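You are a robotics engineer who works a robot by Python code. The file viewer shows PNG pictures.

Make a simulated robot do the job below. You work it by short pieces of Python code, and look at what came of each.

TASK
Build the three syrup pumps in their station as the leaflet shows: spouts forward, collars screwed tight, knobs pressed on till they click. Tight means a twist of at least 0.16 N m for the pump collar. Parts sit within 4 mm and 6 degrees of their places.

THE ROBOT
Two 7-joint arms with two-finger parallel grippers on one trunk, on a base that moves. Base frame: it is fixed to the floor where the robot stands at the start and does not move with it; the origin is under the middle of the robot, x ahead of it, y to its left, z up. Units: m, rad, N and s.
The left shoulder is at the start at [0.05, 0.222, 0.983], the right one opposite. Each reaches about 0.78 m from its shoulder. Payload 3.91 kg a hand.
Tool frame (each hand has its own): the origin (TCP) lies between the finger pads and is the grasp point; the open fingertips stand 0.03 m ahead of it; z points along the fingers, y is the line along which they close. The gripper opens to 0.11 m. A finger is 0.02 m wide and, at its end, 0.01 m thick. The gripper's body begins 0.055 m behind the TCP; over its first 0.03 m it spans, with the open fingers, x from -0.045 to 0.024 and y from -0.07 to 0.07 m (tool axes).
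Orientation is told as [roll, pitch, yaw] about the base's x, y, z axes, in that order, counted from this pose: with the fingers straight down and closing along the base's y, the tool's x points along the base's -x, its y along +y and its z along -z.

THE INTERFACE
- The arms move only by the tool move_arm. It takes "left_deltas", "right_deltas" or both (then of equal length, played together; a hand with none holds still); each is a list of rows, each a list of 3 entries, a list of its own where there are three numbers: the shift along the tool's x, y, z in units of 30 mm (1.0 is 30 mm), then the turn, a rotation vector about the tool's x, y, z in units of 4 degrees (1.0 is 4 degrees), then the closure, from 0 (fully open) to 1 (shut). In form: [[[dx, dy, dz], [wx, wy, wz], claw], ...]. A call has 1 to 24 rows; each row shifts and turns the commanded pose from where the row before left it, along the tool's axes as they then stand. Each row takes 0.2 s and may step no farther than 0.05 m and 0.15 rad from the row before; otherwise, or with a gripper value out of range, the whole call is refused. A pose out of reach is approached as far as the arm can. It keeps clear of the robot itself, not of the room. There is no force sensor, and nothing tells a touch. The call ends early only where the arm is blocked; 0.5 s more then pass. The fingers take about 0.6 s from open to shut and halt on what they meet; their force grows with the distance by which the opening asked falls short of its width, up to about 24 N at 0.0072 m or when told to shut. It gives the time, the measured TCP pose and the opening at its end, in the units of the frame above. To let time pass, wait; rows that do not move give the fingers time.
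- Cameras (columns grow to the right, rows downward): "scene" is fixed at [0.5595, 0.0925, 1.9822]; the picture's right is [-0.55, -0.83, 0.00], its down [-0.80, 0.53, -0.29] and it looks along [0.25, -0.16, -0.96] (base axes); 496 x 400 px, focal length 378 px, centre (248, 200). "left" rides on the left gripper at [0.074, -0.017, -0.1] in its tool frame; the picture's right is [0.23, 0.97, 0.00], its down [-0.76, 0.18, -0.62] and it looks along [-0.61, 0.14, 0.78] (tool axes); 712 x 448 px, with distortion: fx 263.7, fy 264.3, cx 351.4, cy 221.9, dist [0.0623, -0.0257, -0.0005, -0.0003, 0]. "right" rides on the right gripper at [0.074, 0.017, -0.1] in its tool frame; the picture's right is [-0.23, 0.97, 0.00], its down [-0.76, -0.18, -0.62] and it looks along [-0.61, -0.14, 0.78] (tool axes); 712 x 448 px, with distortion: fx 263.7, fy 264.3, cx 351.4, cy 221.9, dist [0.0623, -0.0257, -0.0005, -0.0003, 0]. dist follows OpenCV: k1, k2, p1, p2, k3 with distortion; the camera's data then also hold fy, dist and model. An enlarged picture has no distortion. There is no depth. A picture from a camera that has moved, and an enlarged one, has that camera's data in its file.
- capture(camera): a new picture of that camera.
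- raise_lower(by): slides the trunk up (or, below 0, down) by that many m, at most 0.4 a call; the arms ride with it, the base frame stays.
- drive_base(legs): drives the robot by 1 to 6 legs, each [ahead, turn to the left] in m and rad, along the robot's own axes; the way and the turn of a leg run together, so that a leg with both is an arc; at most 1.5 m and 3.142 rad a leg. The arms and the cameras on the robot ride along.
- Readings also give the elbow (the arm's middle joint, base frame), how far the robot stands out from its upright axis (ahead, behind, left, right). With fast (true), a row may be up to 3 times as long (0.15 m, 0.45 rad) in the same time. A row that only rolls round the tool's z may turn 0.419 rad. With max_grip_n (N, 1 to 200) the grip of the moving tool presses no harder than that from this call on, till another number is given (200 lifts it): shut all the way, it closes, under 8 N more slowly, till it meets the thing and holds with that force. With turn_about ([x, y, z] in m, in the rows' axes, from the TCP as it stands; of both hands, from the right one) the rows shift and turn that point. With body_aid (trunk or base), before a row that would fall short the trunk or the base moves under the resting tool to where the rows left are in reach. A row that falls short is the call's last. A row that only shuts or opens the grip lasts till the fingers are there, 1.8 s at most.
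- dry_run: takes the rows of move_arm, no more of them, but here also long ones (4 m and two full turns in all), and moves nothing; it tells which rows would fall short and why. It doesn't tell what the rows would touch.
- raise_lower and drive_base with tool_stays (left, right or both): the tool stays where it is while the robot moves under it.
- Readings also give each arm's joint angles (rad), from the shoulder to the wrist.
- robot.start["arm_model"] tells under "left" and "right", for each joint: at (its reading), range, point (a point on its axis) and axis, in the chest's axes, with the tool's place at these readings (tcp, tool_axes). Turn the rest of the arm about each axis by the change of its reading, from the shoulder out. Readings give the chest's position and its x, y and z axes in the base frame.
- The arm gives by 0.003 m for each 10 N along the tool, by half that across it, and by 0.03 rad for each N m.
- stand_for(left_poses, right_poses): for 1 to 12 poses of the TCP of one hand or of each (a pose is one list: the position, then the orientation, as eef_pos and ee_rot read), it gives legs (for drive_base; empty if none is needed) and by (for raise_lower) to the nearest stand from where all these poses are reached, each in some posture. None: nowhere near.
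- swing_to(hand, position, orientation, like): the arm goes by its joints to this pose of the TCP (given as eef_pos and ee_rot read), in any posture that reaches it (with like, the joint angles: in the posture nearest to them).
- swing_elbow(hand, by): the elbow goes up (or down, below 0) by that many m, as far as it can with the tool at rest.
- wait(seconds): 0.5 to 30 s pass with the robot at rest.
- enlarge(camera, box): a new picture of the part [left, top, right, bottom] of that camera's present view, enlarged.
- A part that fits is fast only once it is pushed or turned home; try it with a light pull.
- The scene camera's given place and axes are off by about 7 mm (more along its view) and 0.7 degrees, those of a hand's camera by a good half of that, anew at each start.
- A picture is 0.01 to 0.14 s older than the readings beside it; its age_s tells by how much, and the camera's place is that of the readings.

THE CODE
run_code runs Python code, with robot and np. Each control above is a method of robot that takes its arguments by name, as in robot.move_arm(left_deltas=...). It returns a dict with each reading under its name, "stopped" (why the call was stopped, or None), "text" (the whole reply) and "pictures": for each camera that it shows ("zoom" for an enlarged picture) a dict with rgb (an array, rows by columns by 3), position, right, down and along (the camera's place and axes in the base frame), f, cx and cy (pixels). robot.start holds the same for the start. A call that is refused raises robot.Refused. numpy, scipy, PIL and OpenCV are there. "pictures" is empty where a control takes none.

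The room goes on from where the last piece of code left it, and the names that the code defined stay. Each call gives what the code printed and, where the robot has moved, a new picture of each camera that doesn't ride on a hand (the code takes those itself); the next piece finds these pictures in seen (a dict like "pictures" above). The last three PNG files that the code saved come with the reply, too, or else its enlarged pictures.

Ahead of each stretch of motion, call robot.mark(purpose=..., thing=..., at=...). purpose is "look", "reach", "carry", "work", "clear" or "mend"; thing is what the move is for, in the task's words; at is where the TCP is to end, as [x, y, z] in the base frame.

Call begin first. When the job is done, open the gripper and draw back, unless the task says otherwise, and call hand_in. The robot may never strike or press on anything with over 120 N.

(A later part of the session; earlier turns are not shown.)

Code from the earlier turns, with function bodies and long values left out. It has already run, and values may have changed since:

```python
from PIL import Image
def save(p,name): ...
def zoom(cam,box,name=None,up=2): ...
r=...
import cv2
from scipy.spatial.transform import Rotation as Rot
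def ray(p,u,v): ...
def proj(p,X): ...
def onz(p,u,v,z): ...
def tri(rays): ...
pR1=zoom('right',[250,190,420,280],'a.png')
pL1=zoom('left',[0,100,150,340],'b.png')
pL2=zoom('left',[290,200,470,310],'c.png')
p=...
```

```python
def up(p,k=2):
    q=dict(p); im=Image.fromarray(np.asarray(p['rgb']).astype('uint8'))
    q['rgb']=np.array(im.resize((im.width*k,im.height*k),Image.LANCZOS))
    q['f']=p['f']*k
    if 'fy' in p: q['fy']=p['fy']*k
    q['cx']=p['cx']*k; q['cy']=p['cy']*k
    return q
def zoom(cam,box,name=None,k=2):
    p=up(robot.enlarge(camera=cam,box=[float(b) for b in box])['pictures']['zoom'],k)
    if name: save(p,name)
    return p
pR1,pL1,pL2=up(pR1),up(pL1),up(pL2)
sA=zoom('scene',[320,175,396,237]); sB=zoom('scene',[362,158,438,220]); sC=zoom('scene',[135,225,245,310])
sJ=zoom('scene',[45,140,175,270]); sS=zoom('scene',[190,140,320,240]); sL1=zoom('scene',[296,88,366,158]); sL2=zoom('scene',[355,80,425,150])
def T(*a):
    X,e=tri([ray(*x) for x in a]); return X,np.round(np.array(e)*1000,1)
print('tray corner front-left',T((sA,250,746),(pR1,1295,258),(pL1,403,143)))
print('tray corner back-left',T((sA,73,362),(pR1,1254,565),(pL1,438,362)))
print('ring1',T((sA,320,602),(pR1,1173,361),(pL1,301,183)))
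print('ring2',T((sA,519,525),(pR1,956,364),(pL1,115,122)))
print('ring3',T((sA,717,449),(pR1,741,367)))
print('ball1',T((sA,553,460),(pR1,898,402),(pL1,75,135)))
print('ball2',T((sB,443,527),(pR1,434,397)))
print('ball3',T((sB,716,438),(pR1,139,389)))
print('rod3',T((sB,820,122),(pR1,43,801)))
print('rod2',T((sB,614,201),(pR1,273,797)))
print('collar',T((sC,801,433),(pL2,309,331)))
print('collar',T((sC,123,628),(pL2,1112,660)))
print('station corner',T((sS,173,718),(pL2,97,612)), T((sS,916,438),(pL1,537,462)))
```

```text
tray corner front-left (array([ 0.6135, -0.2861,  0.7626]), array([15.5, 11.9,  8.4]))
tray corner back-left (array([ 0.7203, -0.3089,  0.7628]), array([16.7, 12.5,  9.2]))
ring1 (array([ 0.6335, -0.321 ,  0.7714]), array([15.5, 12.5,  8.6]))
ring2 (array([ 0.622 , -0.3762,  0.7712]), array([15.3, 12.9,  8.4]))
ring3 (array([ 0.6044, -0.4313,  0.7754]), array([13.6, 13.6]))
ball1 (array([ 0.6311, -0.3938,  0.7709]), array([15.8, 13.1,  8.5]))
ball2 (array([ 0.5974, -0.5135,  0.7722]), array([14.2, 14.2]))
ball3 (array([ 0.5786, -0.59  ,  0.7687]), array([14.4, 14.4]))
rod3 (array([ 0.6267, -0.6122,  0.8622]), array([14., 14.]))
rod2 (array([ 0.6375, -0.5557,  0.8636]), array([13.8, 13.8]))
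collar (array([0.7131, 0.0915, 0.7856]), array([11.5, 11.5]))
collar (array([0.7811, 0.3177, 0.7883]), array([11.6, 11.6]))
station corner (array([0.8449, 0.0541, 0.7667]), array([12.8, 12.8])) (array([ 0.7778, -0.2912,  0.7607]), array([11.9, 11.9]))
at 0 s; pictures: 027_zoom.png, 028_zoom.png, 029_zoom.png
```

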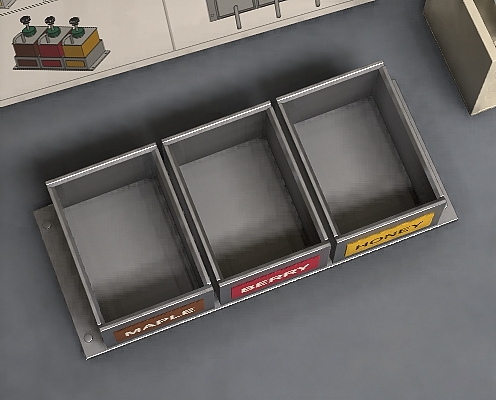

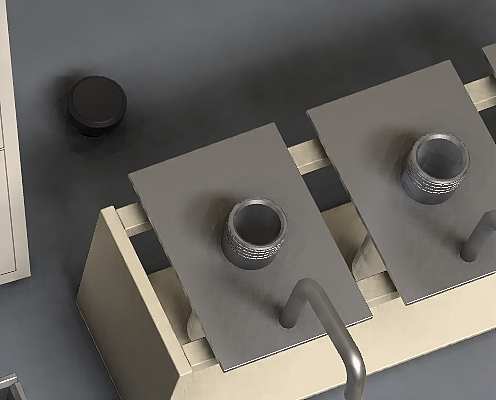

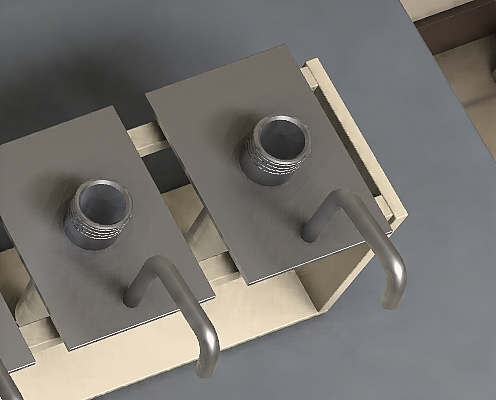

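```python
pR2=zoom('right',[560,190,712,380],'a.png')
pR3=zoom('right',[130,150,230,220],'b.png')
pL3=zoom('left',[510,240,610,310],'c.png')
```

```text
at 0 s; pictures: a.png, b.png, c.png
```

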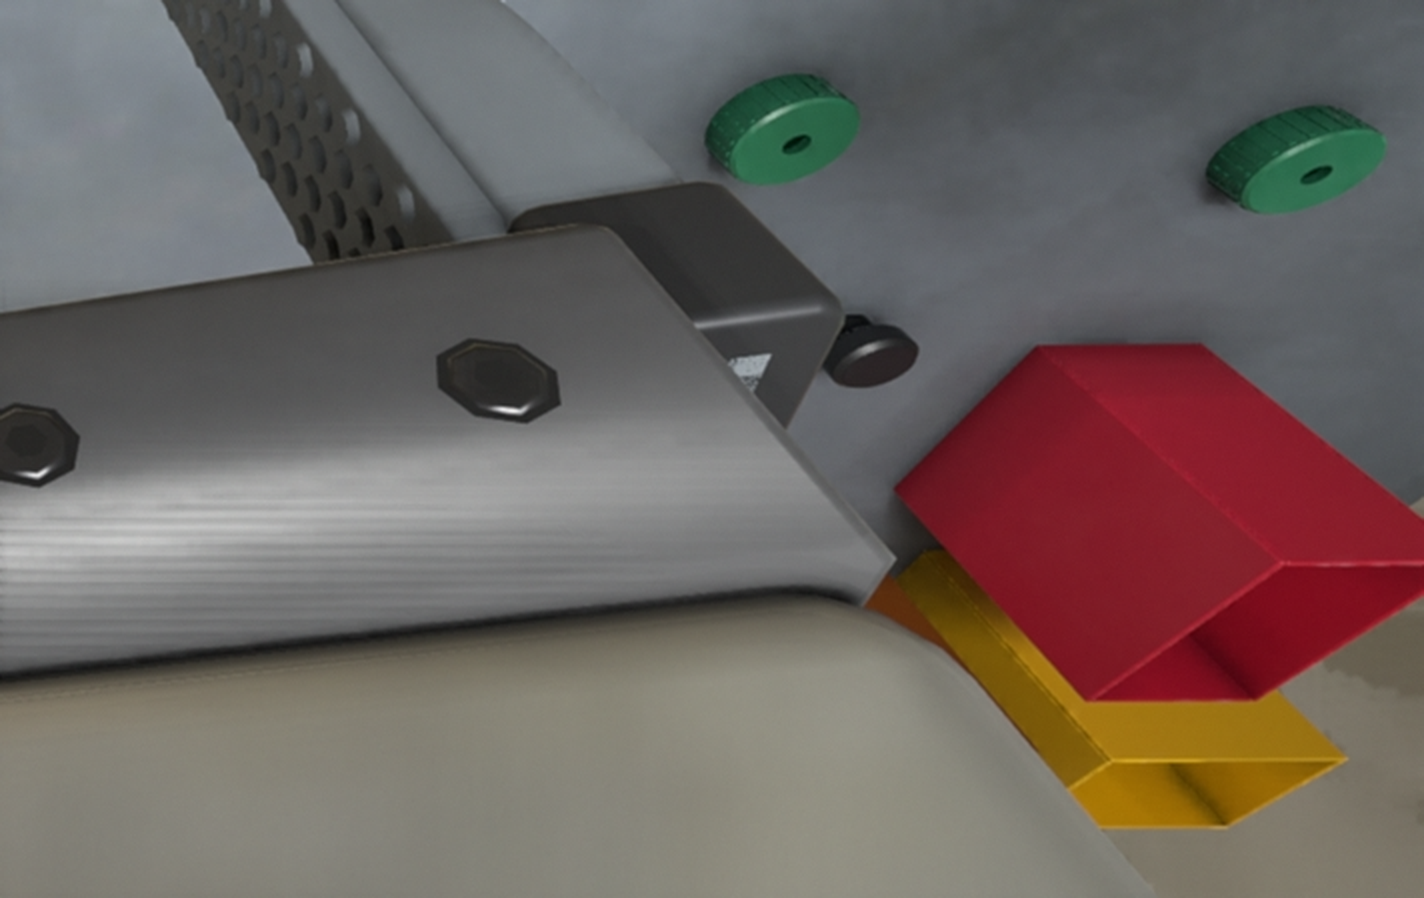

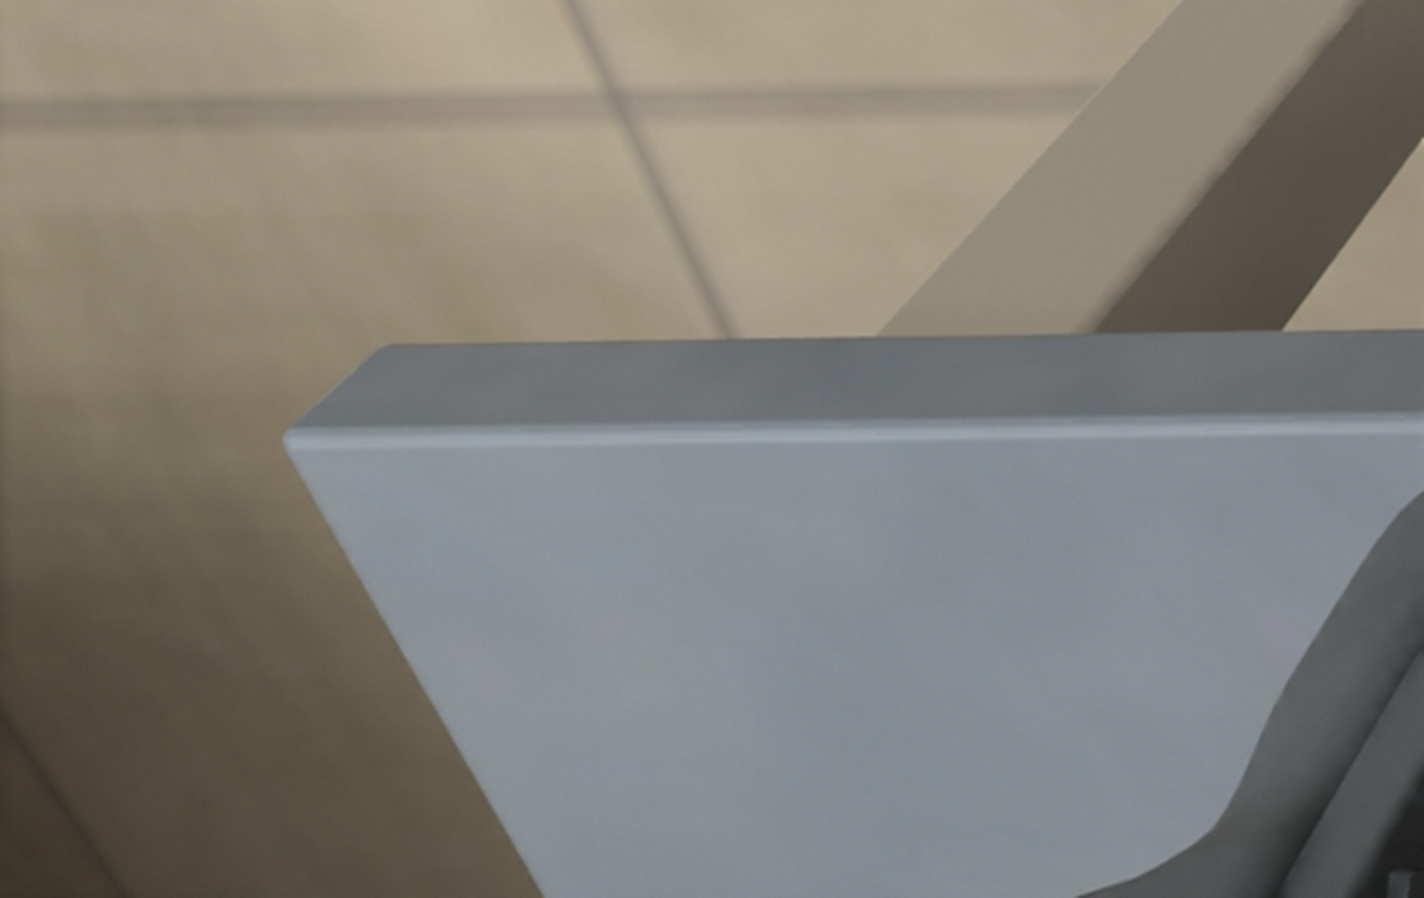

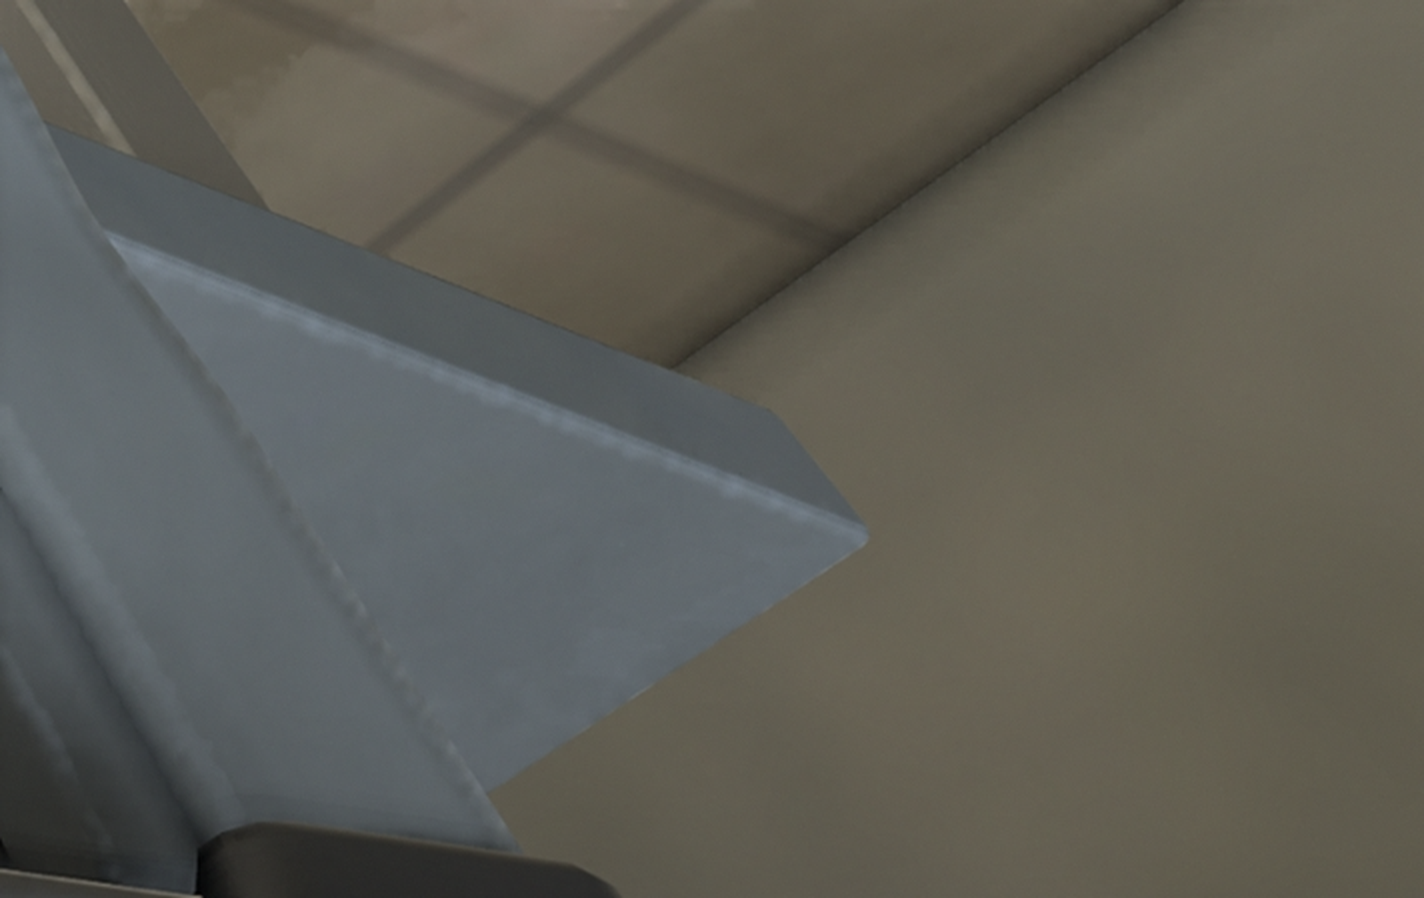

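```python
sD=zoom('scene',[50,275,174,375],'a.png')
sE=zoom('scene',[420,160,496,222],'b.png')
sF=zoom('scene',[420,255,496,325],'c.png')
```

```text
at 0 s; pictures: a.png, b.png, c.png
```

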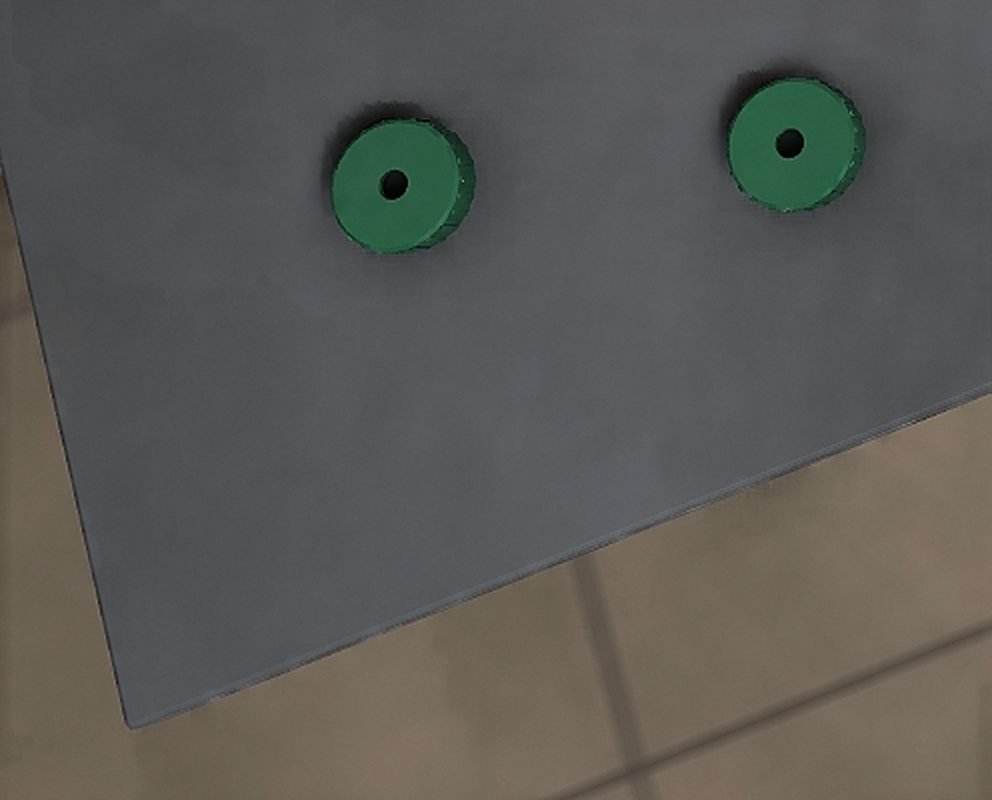

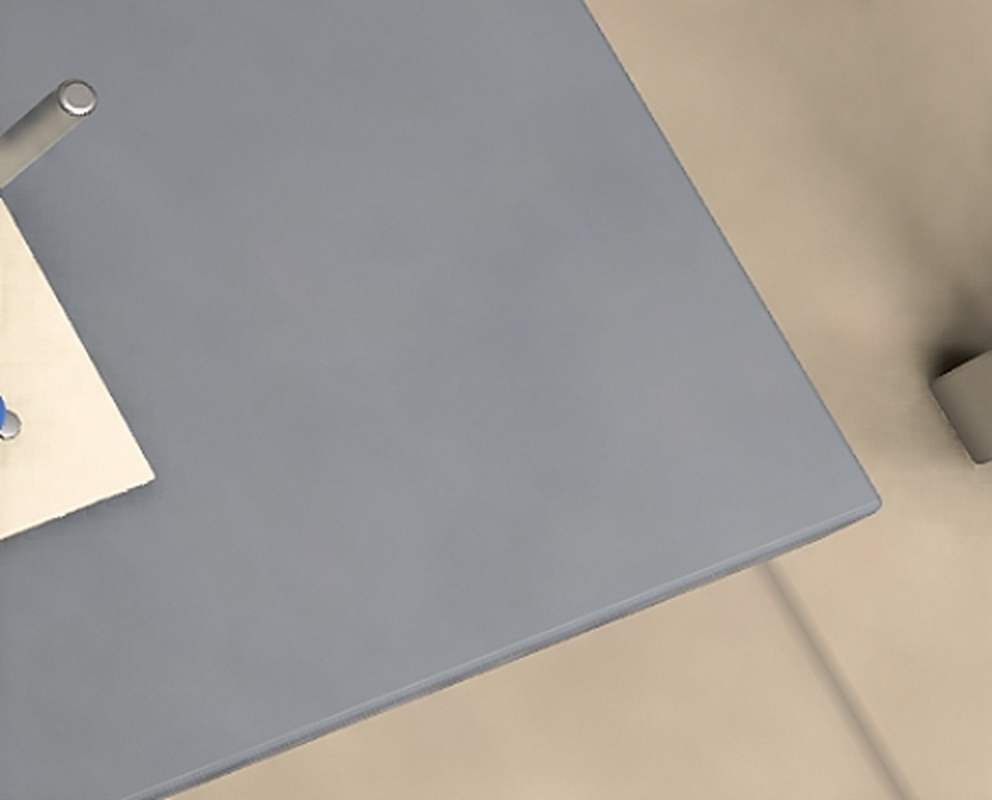

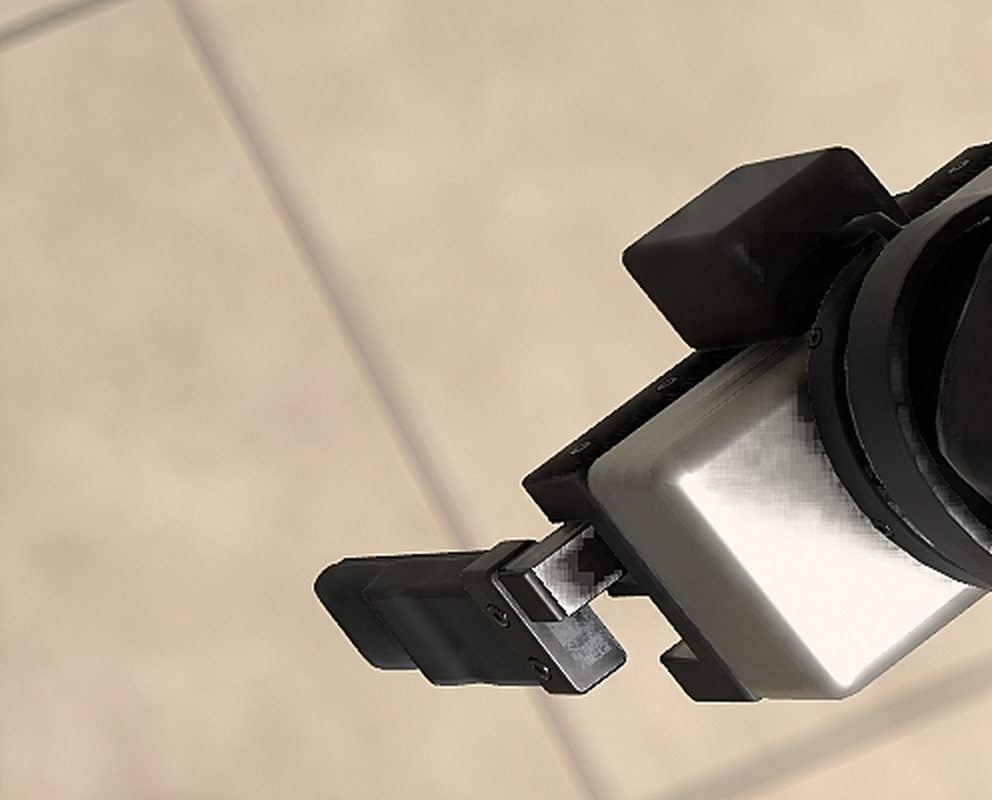

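```python
R0=np.diag([-1.,1.,-1.])
def Rtool(rpy): return Rot.from_euler('xyz',rpy).as_matrix()@R0
st=robot.start
def overlay(p,pts,name,lines=(),col=(255,0,0)):
    im=np.array(p['rgb']).astype('uint8').copy()
    for X in pts:
        u,v=proj(p,X)[0]
        if abs(u)<5000 and abs(v)<5000: cv2.drawMarker(im,(int(round(u)),int(round(v))),col,cv2.MARKER_CROSS,12,1)
    for L in lines:
        uv=proj(p,np.array(L)); cv2.polylines(im,[np.round(uv*8).astype(np.int32)],False,(0,255,255),1,cv2.LINE_AA,3)
    Image.fromarray(im).save(name)
fL=zoom('left',[170,120,510,334]); fR=zoom('right',[195,120,535,334])
for h,p,n in (('left',fL,'a.png'),('right',fR,'b.png')):
    P=np.array(st[h+'_eef_pos']);R=Rtool(st[h+'_ee_rot'])
    pts=[P+R@np.array([sx*0.01,sy*0.055,z]) for sx in(-1,1) for sy in(-1,1) for z in (0.03,0,-0.03)]
    overlay(p,pts,n)
    print(h,R.T@(p['position']-P),[R.T@p[k] for k in('right','down','along')])
```

```text
left [ 0.0727 -0.0166 -0.0995] [array([ 0.2277,  0.9737, -0.0014]), array([-0.7612,  0.1771, -0.6238]), array([-0.6072,  0.1432,  0.7815])]
right [ 0.0734  0.0178 -0.0992] [array([-0.2276,  0.9738,  0.0002]), array([-0.7614, -0.1779, -0.6234]), array([-0.6069, -0.1421,  0.782 ])]
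at 0 s; pictures: a.png, b.png
```

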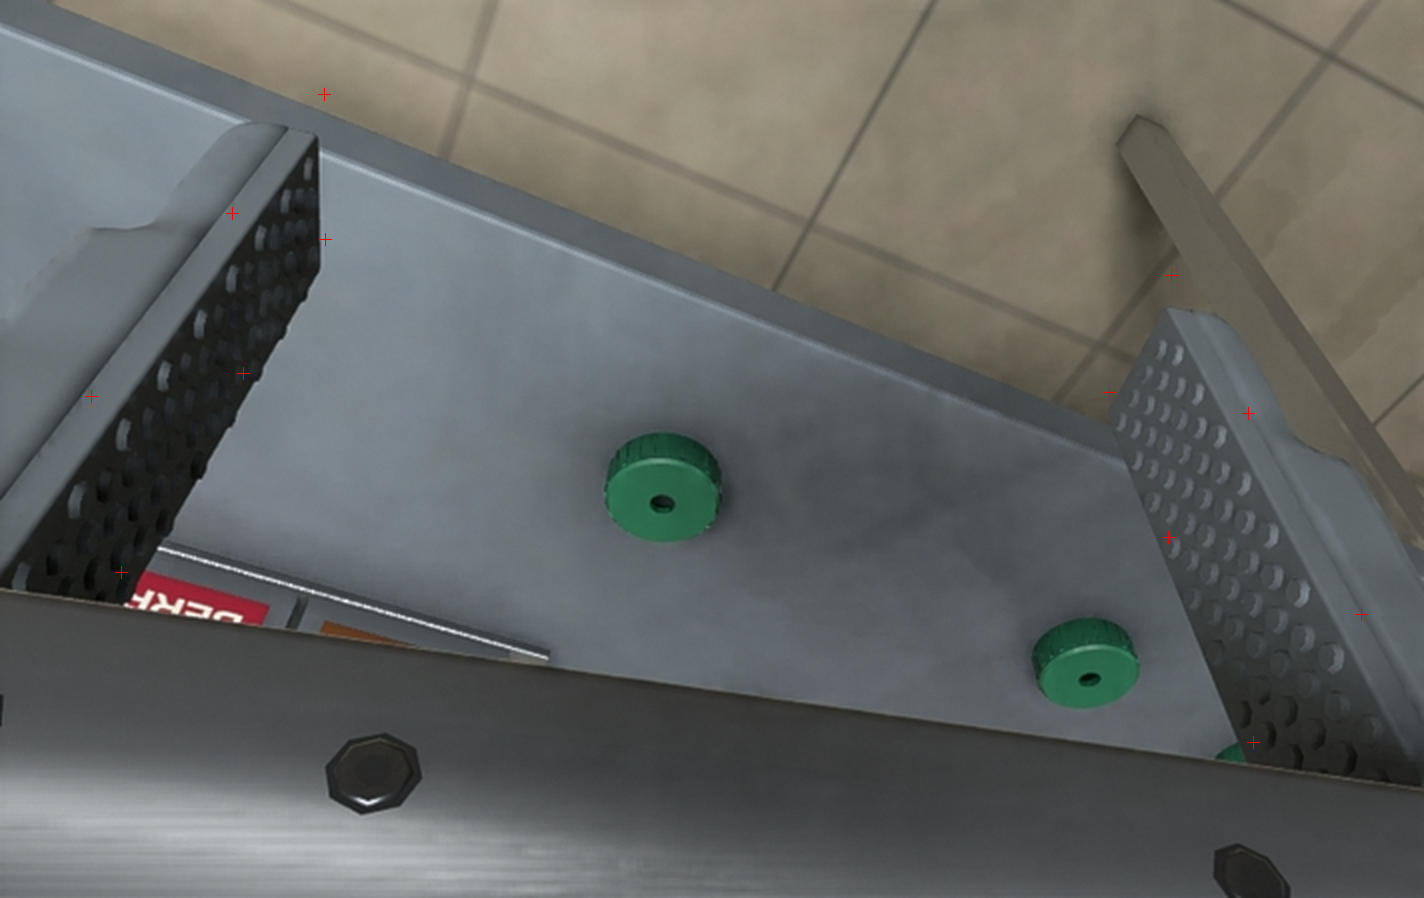

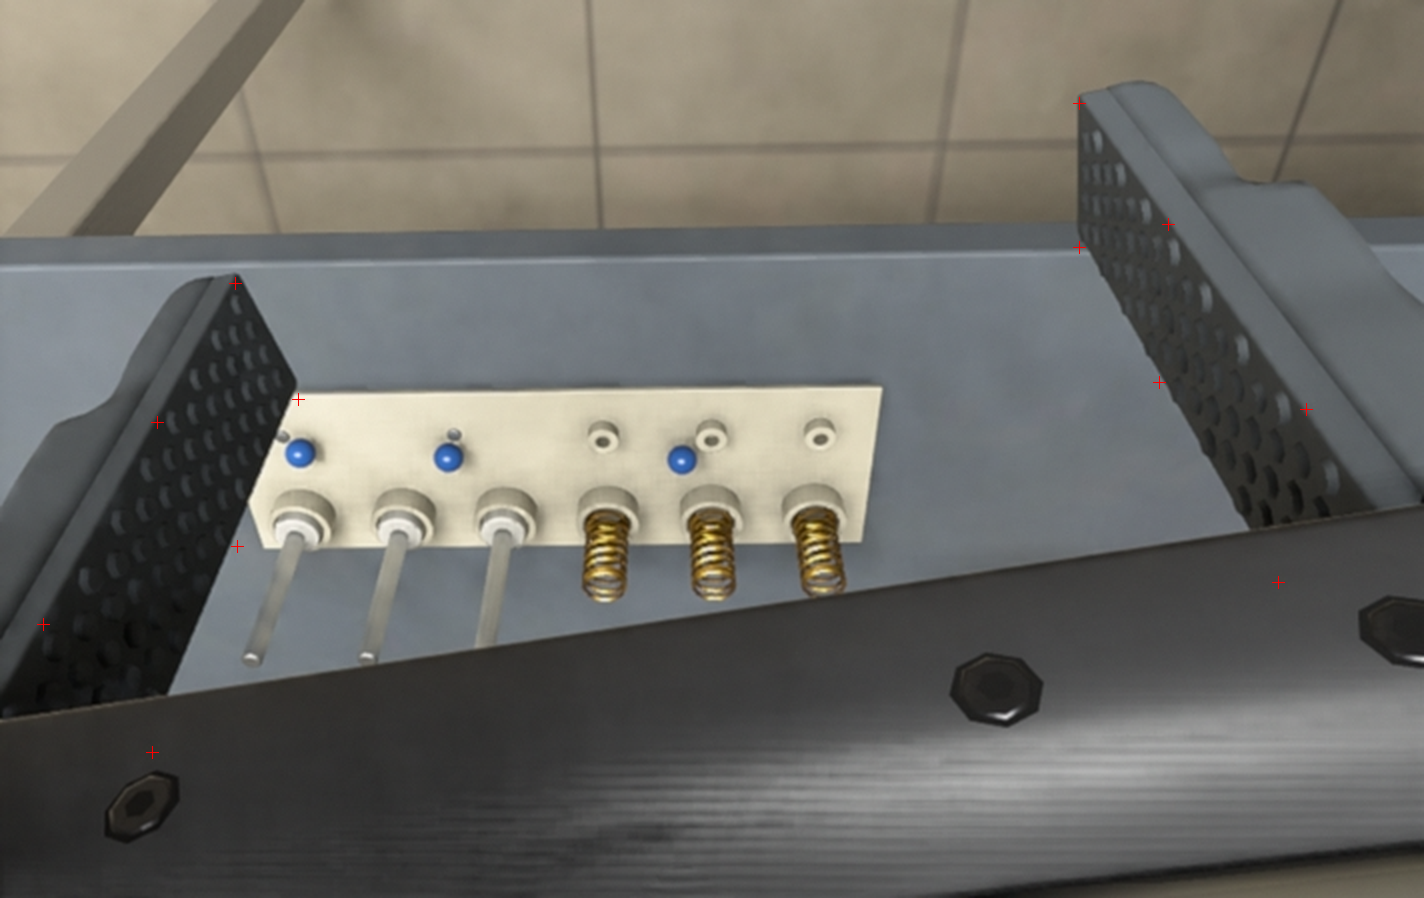

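```python
def grid(ps,name,cols=2):
    ims=[np.asarray(p['rgb']) for p in ps]; h,w=ims[0].shape[:2]; rows=(len(ims)+cols-1)//cols
    G=np.zeros((rows*h,cols*w,3),np.uint8)
    for i,im in enumerate(ims): G[(i//cols)*h:(i//cols)*h+im.shape[0],(i%cols)*w:(i%cols)*w+im.shape[1]]=im
    Image.fromarray(G).save(name)
def bright(p,g=0.6):
    q=dict(p); q['rgb']=(255*(np.asarray(p['rgb'])/255.)**g).astype('uint8'); return q
g1=[zoom('left',[200,135,300,198],k=1),zoom('left',[400,178,500,241],k=1),zoom('right',[205,170,305,233],k=1),zoom('right',[410,128,510,191],k=1)]
grid([bright(p) for p in g1],'a.png')
gl=zoom('left',[40,230,620,420],'b.png'); gr=zoom('right',[80,210,660,400],'c.png')
```

```text
at 0 s; pictures: a.png, b.png, c.png
```

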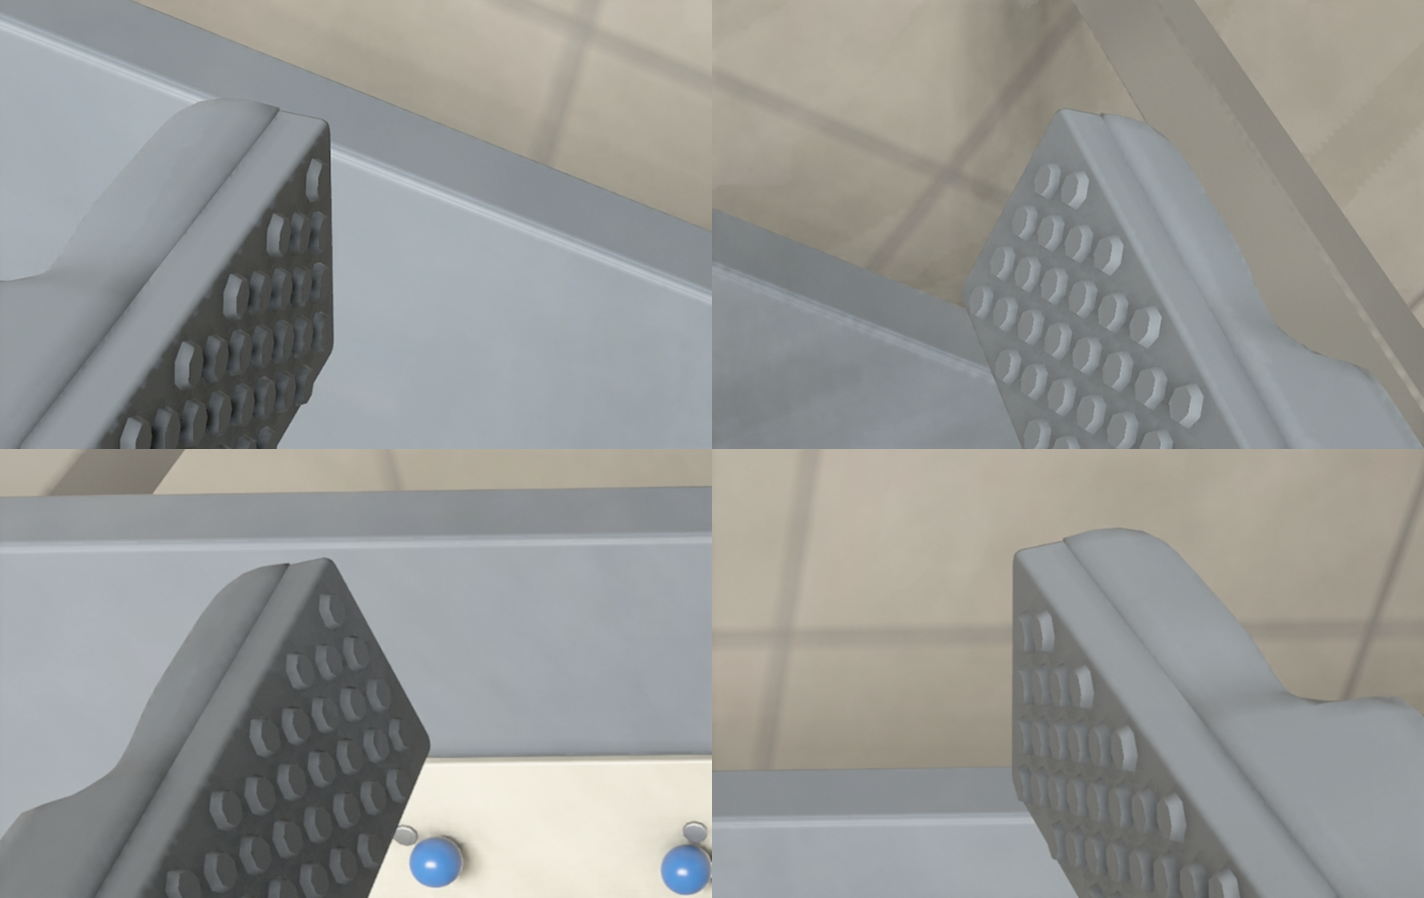

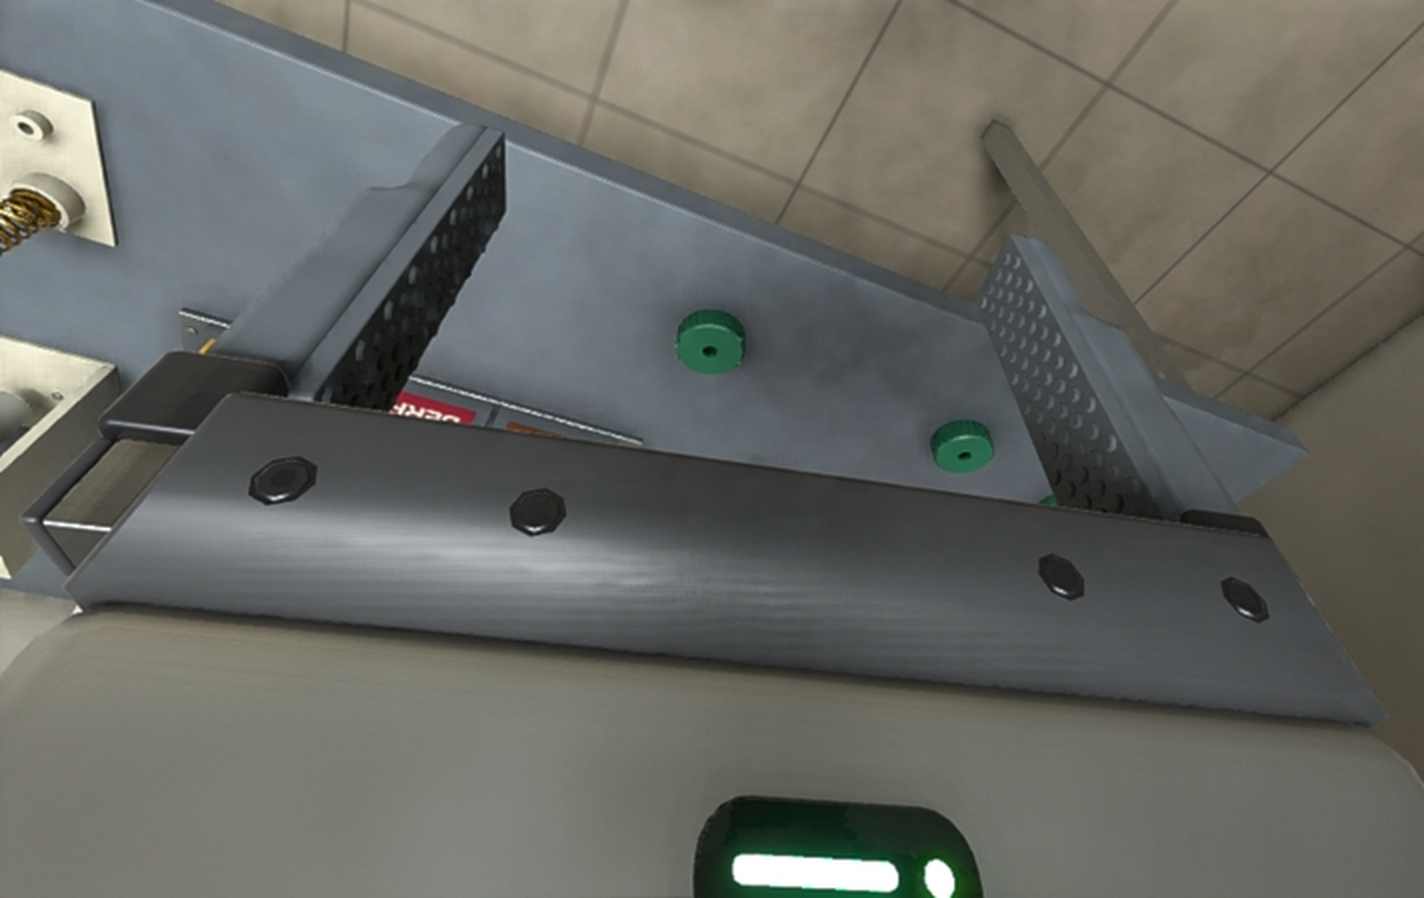

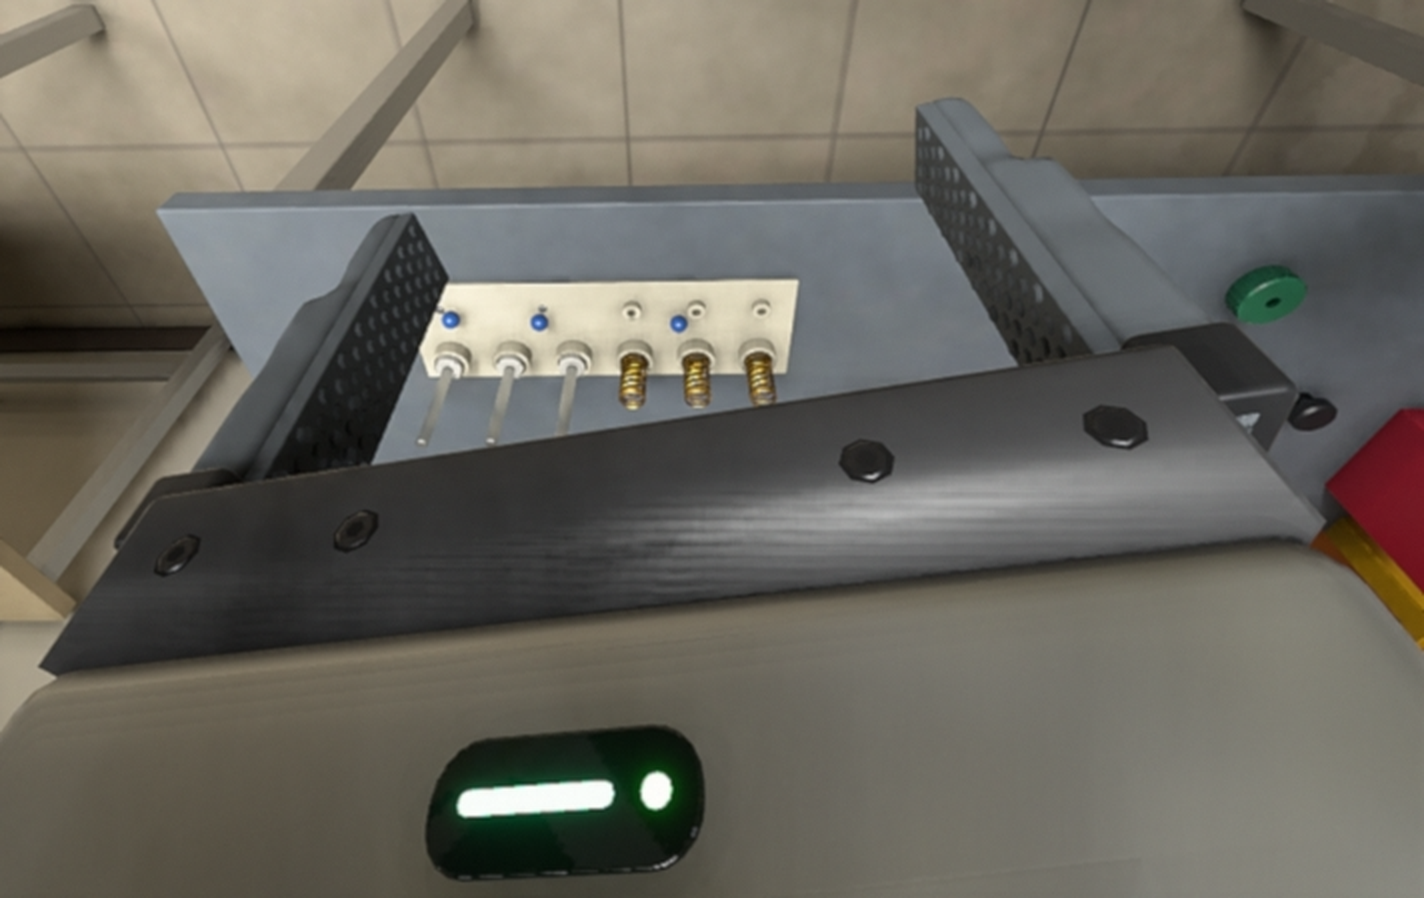

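```python
from scipy.optimize import least_squares
def camR(p):
    M=np.stack([p['right'],p['down'],p['along']],1); U,_,V=np.linalg.svd(M); return U@V
def nomR(s):
    M=np.array([[s*0.2276,0.9738,0],[-0.7614,s*0.178,-0.6234],[-0.607,s*0.142,0.782]]).T; U,_,V=np.linalg.svd(M); return U@V
NOM={'left':(np.array([0.0737,-0.017,-0.0997]),nomR(1)),'right':(np.array([0.0737,0.017,-0.0997]),nomR(-1))}
CAL={c:np.zeros(6) for c in('scene','left','right')}
for p in (sA,sB,sC,sD,sE,sF,sJ,sS,sL1,sL2): p['cam']='scene'
for p in (pR1,pR2,pR3,gr,fR,g1[2],g1[3]): p['cam']='right'
for p in (pL1,pL2,pL3,gl,fL,g1[0],g1[1]): p['cam']='left'
def zoom(cam,box,name=None,k=2):
    p=up(robot.enlarge(camera=cam,box=[float(b) for b in box])['pictures']['zoom'],k); p['cam']=cam
    if name: save(p,name)
    return p
def cap(cam,name=None,k=2):
    p=up(robot.capture(camera=cam)['pictures'][cam],k); p['cam']=cam
    if name: save(p,name)
    return p
def cal(p,c=None,tool=False,dn=None):
    c=CAL[p['cam']] if c is None else c
    if tool: P,R=NOM[p['cam']]
    else: P,R=np.array(p['position']),camR(p)
    if dn is not None: P=P+dn[:3]; R=Rot.from_rotvec(dn[3:]).as_matrix()@R
    R2=R@Rot.from_rotvec(c[3:]).as_matrix()
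    q=dict(p); q['position']=P+R@c[:3]; q['right'],q['down'],q['along']=R2.T; return q
W={ # world points
'trayFL':[(sA,250,746),(pR1,1295,258),(pL1,403,143)],
'trayBL':[(sA,73,362),(pR1,1254,565),(pL1,438,362)],
'ring1':[(sA,320,602),(pR1,1173,361),(pL1,301,183)],
'ring2':[(sA,519,525),(pR1,956,364),(pL1,115,122)],
'ring3':[(sA,717,449),(pR1,741,367)],
'ball1':[(sA,553,460),(pR1,898,402)],
'ball2':[(sB,443,527),(pR1,434,397)],
'ball3':[(sB,716,438),(pR1,139,389)],
'rod3':[(sB,820,122),(pR1,43,801)],
'rod2':[(sB,614,201),(pR1,273,797)],
'col1':[(sC,801,433),(pL2,309,331),(pR2,797,144)],
'col2':[(sC,123,628),(pL2,1112,660),(pR2,1316,175)],
'stFL':[(sS,173,718),(pL2,97,614)],
'stFR':[(sS,916,438),(pL1,537,462)],
'tabFL':[(sD,128,727),(pL3,867,535)],
'tabFR':[(sE,881,503),(pR3,284,437)],
'redbFR':[(sJ,705,688),(pR2,1037,346)],
'redbFL':[(sJ,552,745),(pR2,1201,344)],
'redtFR':[(sJ,628,646),(pR2,1282,564)],
'redtBR':[(sJ,561,411),(pR2,1086,700)],
'redtBL':[(sJ,394,470),(pR2,1257,699)],
'yeltFL':[(sJ,167,424),(pR2,1347,759)],
'yeltFR':[(sJ,413,334),(pR2,1112,761)],
'yeltBL':[(sJ,131,271),(pR2,1224,827)],
'rackFLt':[(sL1,361,751),(pL1,219,743)],
}
# tool points: (kind, sign x, sign y)
TP=[('tip',1,-1,g1[0],329,120),('tip',-1,-1,g1[0],333,352),('tip',1,1,g1[1],1062-712,108),('tip',-1,1,g1[1],964-712,303),
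    ('tip',1,-1,g1[2],329,557-449),('tip',-1,-1,g1[2],431,744-449),('tip',1,1,g1[3],1014-712,551-449),('tip',-1,1,g1[3],1013-712,786-449),
    ('s2',1,-1,gl,282.5,480),('s1',1,-1,gl,538,511),('s1',1,1,gl,1061.5,577),('s2',1,1,gl,1245,599.5),
    ('s2',1,-1,gr,177,554.5),('s1',1,-1,gr,355.5,530),('s1',1,1,gr,866.5,460.5),('s2',1,1,gr,1116,426.5)]
SAMEZ=[('col1','col2'),('tabFL','tabFR'),('trayFL','trayBL'),('stFL','stFR'),('redbFR','tabFL'),('redbFL','tabFL'),('redtFR','redtBR'),('redtFR','redtBL'),('redtFR','yeltFL'),('redtFR','yeltFR'),('redtFR','yeltBL'),('ring1','ring2'),('ring1','ring3'),('rod2','rod3')]
def stopkey(p): return (p['cam'],)+tuple(np.round(p['position'],4))
def BA(verbose=True):
    global PT,TG,DN
    names=list(W); X0=[tri([ray(cal(p),u,v) for p,u,v in W[n]])[0] for n in names]
    stops=sorted({stopkey(p) for n in names for p,_,_ in W[n] if p['cam']!='scene'})
    x0=np.concatenate([CAL['scene'],CAL['left'],CAL['right'],[0.01,0.055,0.03,0.024,0.025,-0.06,0.05],np.zeros(6*len(stops)),np.concatenate(X0)])
    ns=25+6*len(stops)
    def res(x,rep=False):
        C={'scene':x[:6],'left':x[6:12],'right':x[12:18]}; g=x[18:25]; r=[]
        D={s:x[25+6*i:31+6*i] for i,s in enumerate(stops)}
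        r+=list(C['scene']/np.array([.007,.007,.012,.012,.012,.012]))
        for c in('left','right'): r+=list(C[c]/np.array([.003,.003,.004,.006,.006,.006]))
        r+=list((g-[0.01,0.055,0.03,0.024,0.025,-0.06,0.05])/[.0005,.0004,.0005,.003,.02,.01,.02])
        for s in stops: r+=list(D[s]/[.0005,.0005,.0005,.001,.001,.001])
        P={n:x[ns+3*i:ns+3*i+3] for i,n in enumerate(names)}
        cache={}
        for n in names:
            for p,u,v in W[n]:
                if id(p) not in cache: cache[id(p)]=cal(p,C[p['cam']],dn=D.get(stopkey(p)))
                e=proj(cache[id(p)],P[n])[0]-[u,v]; sg=max(1.5,p['f']*0.0007) if p['cam']!='scene' else 1.5
                r+=list(e/sg)
                if rep and np.abs(e/sg).max()>2: print('  big',n,p['cam'],e)
        for t in TP:
            k,sx,sy,p,u,v=t[:6]
            X={'tip':[sx*g[0],sy*(g[1] if len(t)<7 else g[1]-0.055+t[6]/2),g[2]],'s1':[g[3],sy*g[4],g[5]],'s2':[g[3],sy*g[6],g[5]]}[k]
            e=proj(cal(p,C[p['cam']],tool=True),np.array(X))[0]-[u,v]; sg=2.5 if k=='tip' else 1.0; r+=list(e/sg)
            if rep and np.abs(e/sg).max()>2: print('  big',k,sx,sy,p['cam'],e)
        for a,b in SAMEZ: r.append((P[a][2]-P[b][2])/0.0003)
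        return (np.array(r),C,g,P,D) if rep else np.array(r)
    s=least_squares(res,x0,x_scale=0.001,loss='soft_l1',f_scale=2)
    r,C,TG,PT,DN=res(s.x,True); CAL.update({k:v.copy() for k,v in C.items()})
    sd=np.sqrt(np.diag(np.linalg.inv(s.jac.T@s.jac)))
    print('rms',np.sqrt(np.mean(r**2)))
    for i,k in enumerate(('scene','left','right')): print(k,CAL[k]*1000,'sd',np.round(sd[6*i:6*i+6]*1000,1))
    print('tool',TG)
    if verbose:
        for i,n in enumerate(names): print(n,PT[n],np.round(sd[ns+3*i:ns+3*i+3]*1000,1))
BA()
```

```text
big tip -1 1 left [-2.3892 -5.6747]
rms 0.4325310926920401
scene [ -2.5746   3.2634  -1.2413  -9.6963 -14.5265  -5.888 ] sd [2.5 4.7 2.9 3.9 2.1 1.5]
left [ 0.3804 -3.0606  1.0151  3.0649  2.0313  6.6   ] sd [0.2 0.5 1.1 2.7 1.3 1. ]
right [ 1.7167  0.1979 -0.134  -8.8221 -4.368  -3.4696] sd [0.2 0.5 1.1 2.4 1.2 1. ]
tool [ 0.0097  0.0551  0.0299  0.0223  0.025  -0.0625  0.0456]
trayFL [ 0.6138 -0.2781  0.7586] [1.4 0.7 1.7]
trayBL [ 0.7206 -0.301   0.7586] [1.7 0.8 1.7]
ring1 [ 0.6335 -0.3129  0.7676] [1.5 0.8 1.7]
ring2 [ 0.6218 -0.3679  0.7676] [1.5 0.9 1.7]
ring3 [ 0.6101 -0.4224  0.7676] [1.5 1.  1.7]
ball1 [ 0.6307 -0.3853  0.768 ] [1.5 0.9 1.8]
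ball2 [ 0.6019 -0.5038  0.7677] [1.5 1.2 1.9]
ball3 [ 0.5819 -0.5782  0.7678] [1.5 1.4 1.9]
rod3 [ 0.6285 -0.5989  0.8634] [1.5 1.4 1.7]
rod2 [ 0.64   -0.5438  0.8634] [1.6 1.3 1.7]
col1 [0.7134 0.1041 0.7749] [1.8 0.9 1.8]
col2 [0.7848 0.3357 0.7748] [2.2 1.7 1.8]
stFL [0.8443 0.067  0.7589] [2.3 1.  2. ]
stFR [ 0.7718 -0.2751  0.7589] [1.9 1.  2. ]
tabFL [0.7366 0.6521 0.7554] [2.1 3.1 1.9]
tabFR [ 0.4338 -0.7653  0.7554] [1.3 2.  1.9]
redbFR [0.9114 0.2897 0.7555] [2.7 1.7 1.9]
redbFL [0.9289 0.3722 0.7555] [2.8 2.  1.9]
redtFR [0.9126 0.2906 0.8841] [2.5 1.6 1.9]
redtBR [1.0333 0.2635 0.8841] [2.9 1.6 1.9]
redtBL [1.0511 0.3465 0.8841] [3.  1.9 1.9]
yeltFL [1.1347 0.4291 0.8841] [3.4 2.2 1.9]
yeltFR [1.1094 0.3069 0.8842] [3.2 1.8 1.9]
yeltBL [1.2176 0.4105 0.884 ] [3.8 2.2 1.9]
rackFLt [ 0.846  -0.3436  0.8765] [2.  1.1 1.9]
at 0 s; pictures: none, as the robot has not moved
```

```python
d=PT['tabFL']-PT['tabFR']; TH=-np.arctan2(d[0],d[1]); print(np.degrees(TH))
RT=Rot.from_euler('z',TH).as_matrix()
def tt(X): return np.asarray(X)@RT      # base->table axes
def tb(X): return np.asarray(X)@RT.T
def Z(p,u,v,z): return tt(onz(cal(p),u,v,z))
def hgt(p,uv,X):
    o,d=ray(cal(p),*uv); X=tb(X); s=((X-o)[:2]@d[:2])/(d[:2]@d[:2]); Y=o+s*d; return Y[2],np.linalg.norm((Y-X)[:2])
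for n in PT: print(n,tt(PT[n]))
zt=0.8841
print('yellow',[Z(sJ,*a,zt) for a in((131,271),(374,187),(413,334),(167,424))])
print('brown',[Z(sJ,*a,zt) for a in((467,176),(705,92),(751,236),(511,323))])
print('red',[Z(sJ,*a,zt) for a in((394,470),(561,411),(628,646),(460,710))])
print('knobs',Z(sJ,559,97,0.778),Z(sJ,900,631,0.778),Z(sL1,195,198,0.778))
print('knob tri',tt(T((cal(sC),365,174),(cal(pR2),876,360))[0]))
print('collars',Z(sD,393,184,0.775),Z(sD,789,143,0.775))
print('collar dia',Z(sC,731,433,0.772)-Z(sC,875,433,0.772),'hole',Z(sC,785,433,0.775)-Z(sC,817,433,0.775),'knob',Z(sC,313,176,.775)-Z(sC,422,176,.775))
print('station base',[Z(sS,*a,0.7589) for a in((173,718),(916,438),(67,423),(789,159))])
for z in (0.80,0.81,0.82): print(z,'station top',[Z(sS,*a,z) for a in((201,660),(890,397),(92,366),(765,125))])
print('front wall foot',Z(sS,216,697,0.7589),Z(sS,440,610,0.7589),Z(sS,668,525,0.7589))
print('inner floor back',Z(sS,742,193,0.7589),Z(sS,527,275,0.7589),Z(sS,303,357,0.7589))
print('leaflet',[Z(dict(seen['scene'],cam='scene') if False else dict(robot.start['pictures']['scene'],cam='scene'),*a,0.756) for a in((178,168.5),(293,136.5))])
```

```text
-12.058186086112945
trayFL [ 0.6584 -0.1438  0.7586]
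trayBL [ 0.7676 -0.1438  0.7586]
ring1 [ 0.6849 -0.1737  0.7676]
ring2 [ 0.6849 -0.2298  0.7676]
ring3 [ 0.6848 -0.2857  0.7676]
ball1 [ 0.6973 -0.245   0.768 ]
ball2 [ 0.6939 -0.3669  0.7677]
ball3 [ 0.6899 -0.4439  0.7678]
rod3 [ 0.7397 -0.4544  0.8634]
rod2 [ 0.7395 -0.3981  0.8634]
col1 [0.6759 0.2508 0.7749]
col2 [0.6973 0.4923 0.7748]
stFL [0.8117 0.2419 0.7589]
stFR [ 0.8122 -0.1078  0.7589]
tabFL [0.5841 0.7915 0.7554]
tabFR [ 0.5841 -0.6578  0.7554]
redbFR [0.8308 0.4737 0.7555]
redbFL [0.8307 0.558  0.7555]
redtFR [0.8317 0.4748 0.8841]
redtBR [0.9555 0.4735 0.8841]
redtBL [0.9555 0.5584 0.8841]
yeltFL [1.02   0.6566 0.8841]
yeltFR [1.0208 0.5319 0.8842]
yeltBL [1.105  0.6558 0.884 ]
rackFLt [ 0.8991 -0.1593  0.8765]
yellow [array([1.1049, 0.6561, 0.8841]), array([1.1043, 0.5306, 0.8841]), array([1.0209, 0.5317, 0.8841]), array([1.0198, 0.6569, 0.8841])]
brown [array([1.0929, 0.4849, 0.8841]), array([1.0932, 0.3588, 0.8841]), array([1.0094, 0.3595, 0.8841]), array([1.0088, 0.4846, 0.8841])]
red [array([0.9564, 0.558 , 0.8841]), array([0.9557, 0.4735, 0.8841]), array([0.8313, 0.4748, 0.8841]), array([0.8306, 0.5578, 0.8841])]
knobs [1.1751 0.4507 0.778 ] [0.8168 0.3647 0.778 ] [ 1.123  -0.2205  0.778 ]
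knob tri [0.817  0.3657 0.7766]
collars [0.7377 0.641  0.775 ] [0.6971 0.4925 0.775 ]
collar dia [0.0182 0.0472 0.    ] hole [0.004  0.0105 0.    ] knob [0.0141 0.0365 0.    ]
station base [array([0.8119, 0.2418, 0.7589]), array([ 0.812 , -0.108 ,  0.7589]), array([0.9552, 0.2413, 0.7589]), array([ 0.9553, -0.1077,  0.7589])]
0.8 station top [array([0.8214, 0.2215, 0.8   ]), array([ 0.8233, -0.0943,  0.8   ]), array([0.9614, 0.2217, 0.8   ]), array([ 0.9597, -0.0935,  0.8   ])]
0.81 station top [array([0.8189, 0.2214, 0.81  ]), array([ 0.8208, -0.0917,  0.81  ]), array([0.9577, 0.2216, 0.81  ]), array([ 0.956 , -0.0909,  0.81  ])]
0.82 station top [array([0.8164, 0.2213, 0.82  ]), array([ 0.8183, -0.0891,  0.82  ]), array([0.954 , 0.2215, 0.82  ]), array([ 0.9524, -0.0883,  0.82  ])]
front wall foot [0.8139 0.2213 0.7589] [0.815  0.117  0.7589] [0.8146 0.0097 0.7589]
inner floor back [ 0.9477 -0.0813  0.7589] [0.9462 0.0245 0.7589] [0.9462 0.1324 0.7589]
leaflet [array([1.0672, 0.2798, 0.756 ]), array([ 1.0343, -0.14  ,  0.756 ])]
at 0 s; pictures: none, as the robot has not moved
```

```python
def Rt(yaw=0,tilt=0,roll=0):
    # tool orientation in base frame; yaw (deg) in table axes; tilt>0: fingers point forward (away from the camera side)
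    return RT@Rot.from_euler('z',yaw,degrees=True).as_matrix()@Rot.from_euler('y',-tilt,degrees=True).as_matrix()@Rot.from_euler('x',roll,degrees=True).as_matrix()@R0
def rpy(R): return Rot.from_matrix(R@R0.T).as_euler('xyz')
def pose(Xt,R): return [float(a) for a in list(tb(Xt))+list(rpy(R))]
def legs_end(legs,x=0,y=0,h=0):
    for a,t in legs:
        if abs(t)<1e-6: x+=a*np.cos(h);y+=a*np.sin(h)
        else: x+=a/t*(np.sin(h+t)-np.sin(h)); y-=a/t*(np.cos(h+t)-np.cos(h))
        h+=t
    return tt([x,y,0])[:2],np.degrees(h-TH)
def sf(**k):
    try:
        r=robot.stand_for(**k); print(r['text'] if r else r); 
        if r and r.get('legs') is not None: print('   ->',legs_end(r['legs']))
    except Exception as e: print('ERR',e)
sf(left_poses=[pose([0.884,0.173,0.9],Rt())])
sf(left_poses=[pose([0.884,0.173,0.9],Rt()),pose([0.884,-0.04,0.9],Rt()),pose([0.89,0.516,0.9],Rt())])
sf(left_poses=[pose([1.051,0.422,0.9],Rt(90))])
sf(left_poses=[pose([1.175,0.451,0.79],Rt(0))])
sf(left_poses=[pose([1.051,0.422,0.9],Rt(90)),pose([1.0625,0.594,0.9],Rt(90)),pose([0.884,-0.04,0.9],Rt())])
sf(right_poses=[pose([1.123,-0.2205,0.79],Rt(0))])
sf(left_poses=[pose([0.884,0.173,0.9],Rt()),pose([0.884,-0.04,0.9],Rt())],right_poses=[pose([0.884,0.173,0.9],Rt()),pose([0.96,-0.46,0.92],Rt())])
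```

```text
legs: [[0.0, -0.197], [0.3824, 0.0], [0.0, -0.065]]
by: 0.0
   -> (array([0.3824, 0.0051]), np.float64(-2.953308146314624))
legs: [[0.0, -0.166], [0.4562, 0.0], [0.0, -0.096]]
by: 0.1
   -> (array([0.4557, 0.0203]), np.float64(-2.953308146314624))
legs: [[0.0, 0.588], [0.5408, 0.0], [0.0, -1.635]]
by: 0.1
   -> (array([0.3774, 0.3874]), np.float64(-47.930495064084255))
legs: [[0.0, 0.588], [1.3521, 0.0], [0.0, -2.159]]
by: 0.0
   -> (array([0.9435, 0.9685]), np.float64(-77.95348352893936))
legs: [[0.0, 0.464], [0.5031, 0.0], [0.0, -2.035]]
by: 0.1
   -> (array([0.3929, 0.3142]), np.float64(-77.95348352893939))
legs: [[0.0, -0.895], [0.4802, 0.0], [0.0, 1.943]]
by: 0.0
   -> (array([ 0.372 , -0.3036]), np.float64(72.10416301582323))
legs: [[0.0, -0.166], [0.4562, 0.0], [0.0, -0.096]]
by: 0.1
   -> (array([0.4557, 0.0203]), np.float64(-2.953308146314624))
at 0 s; pictures: scene
```

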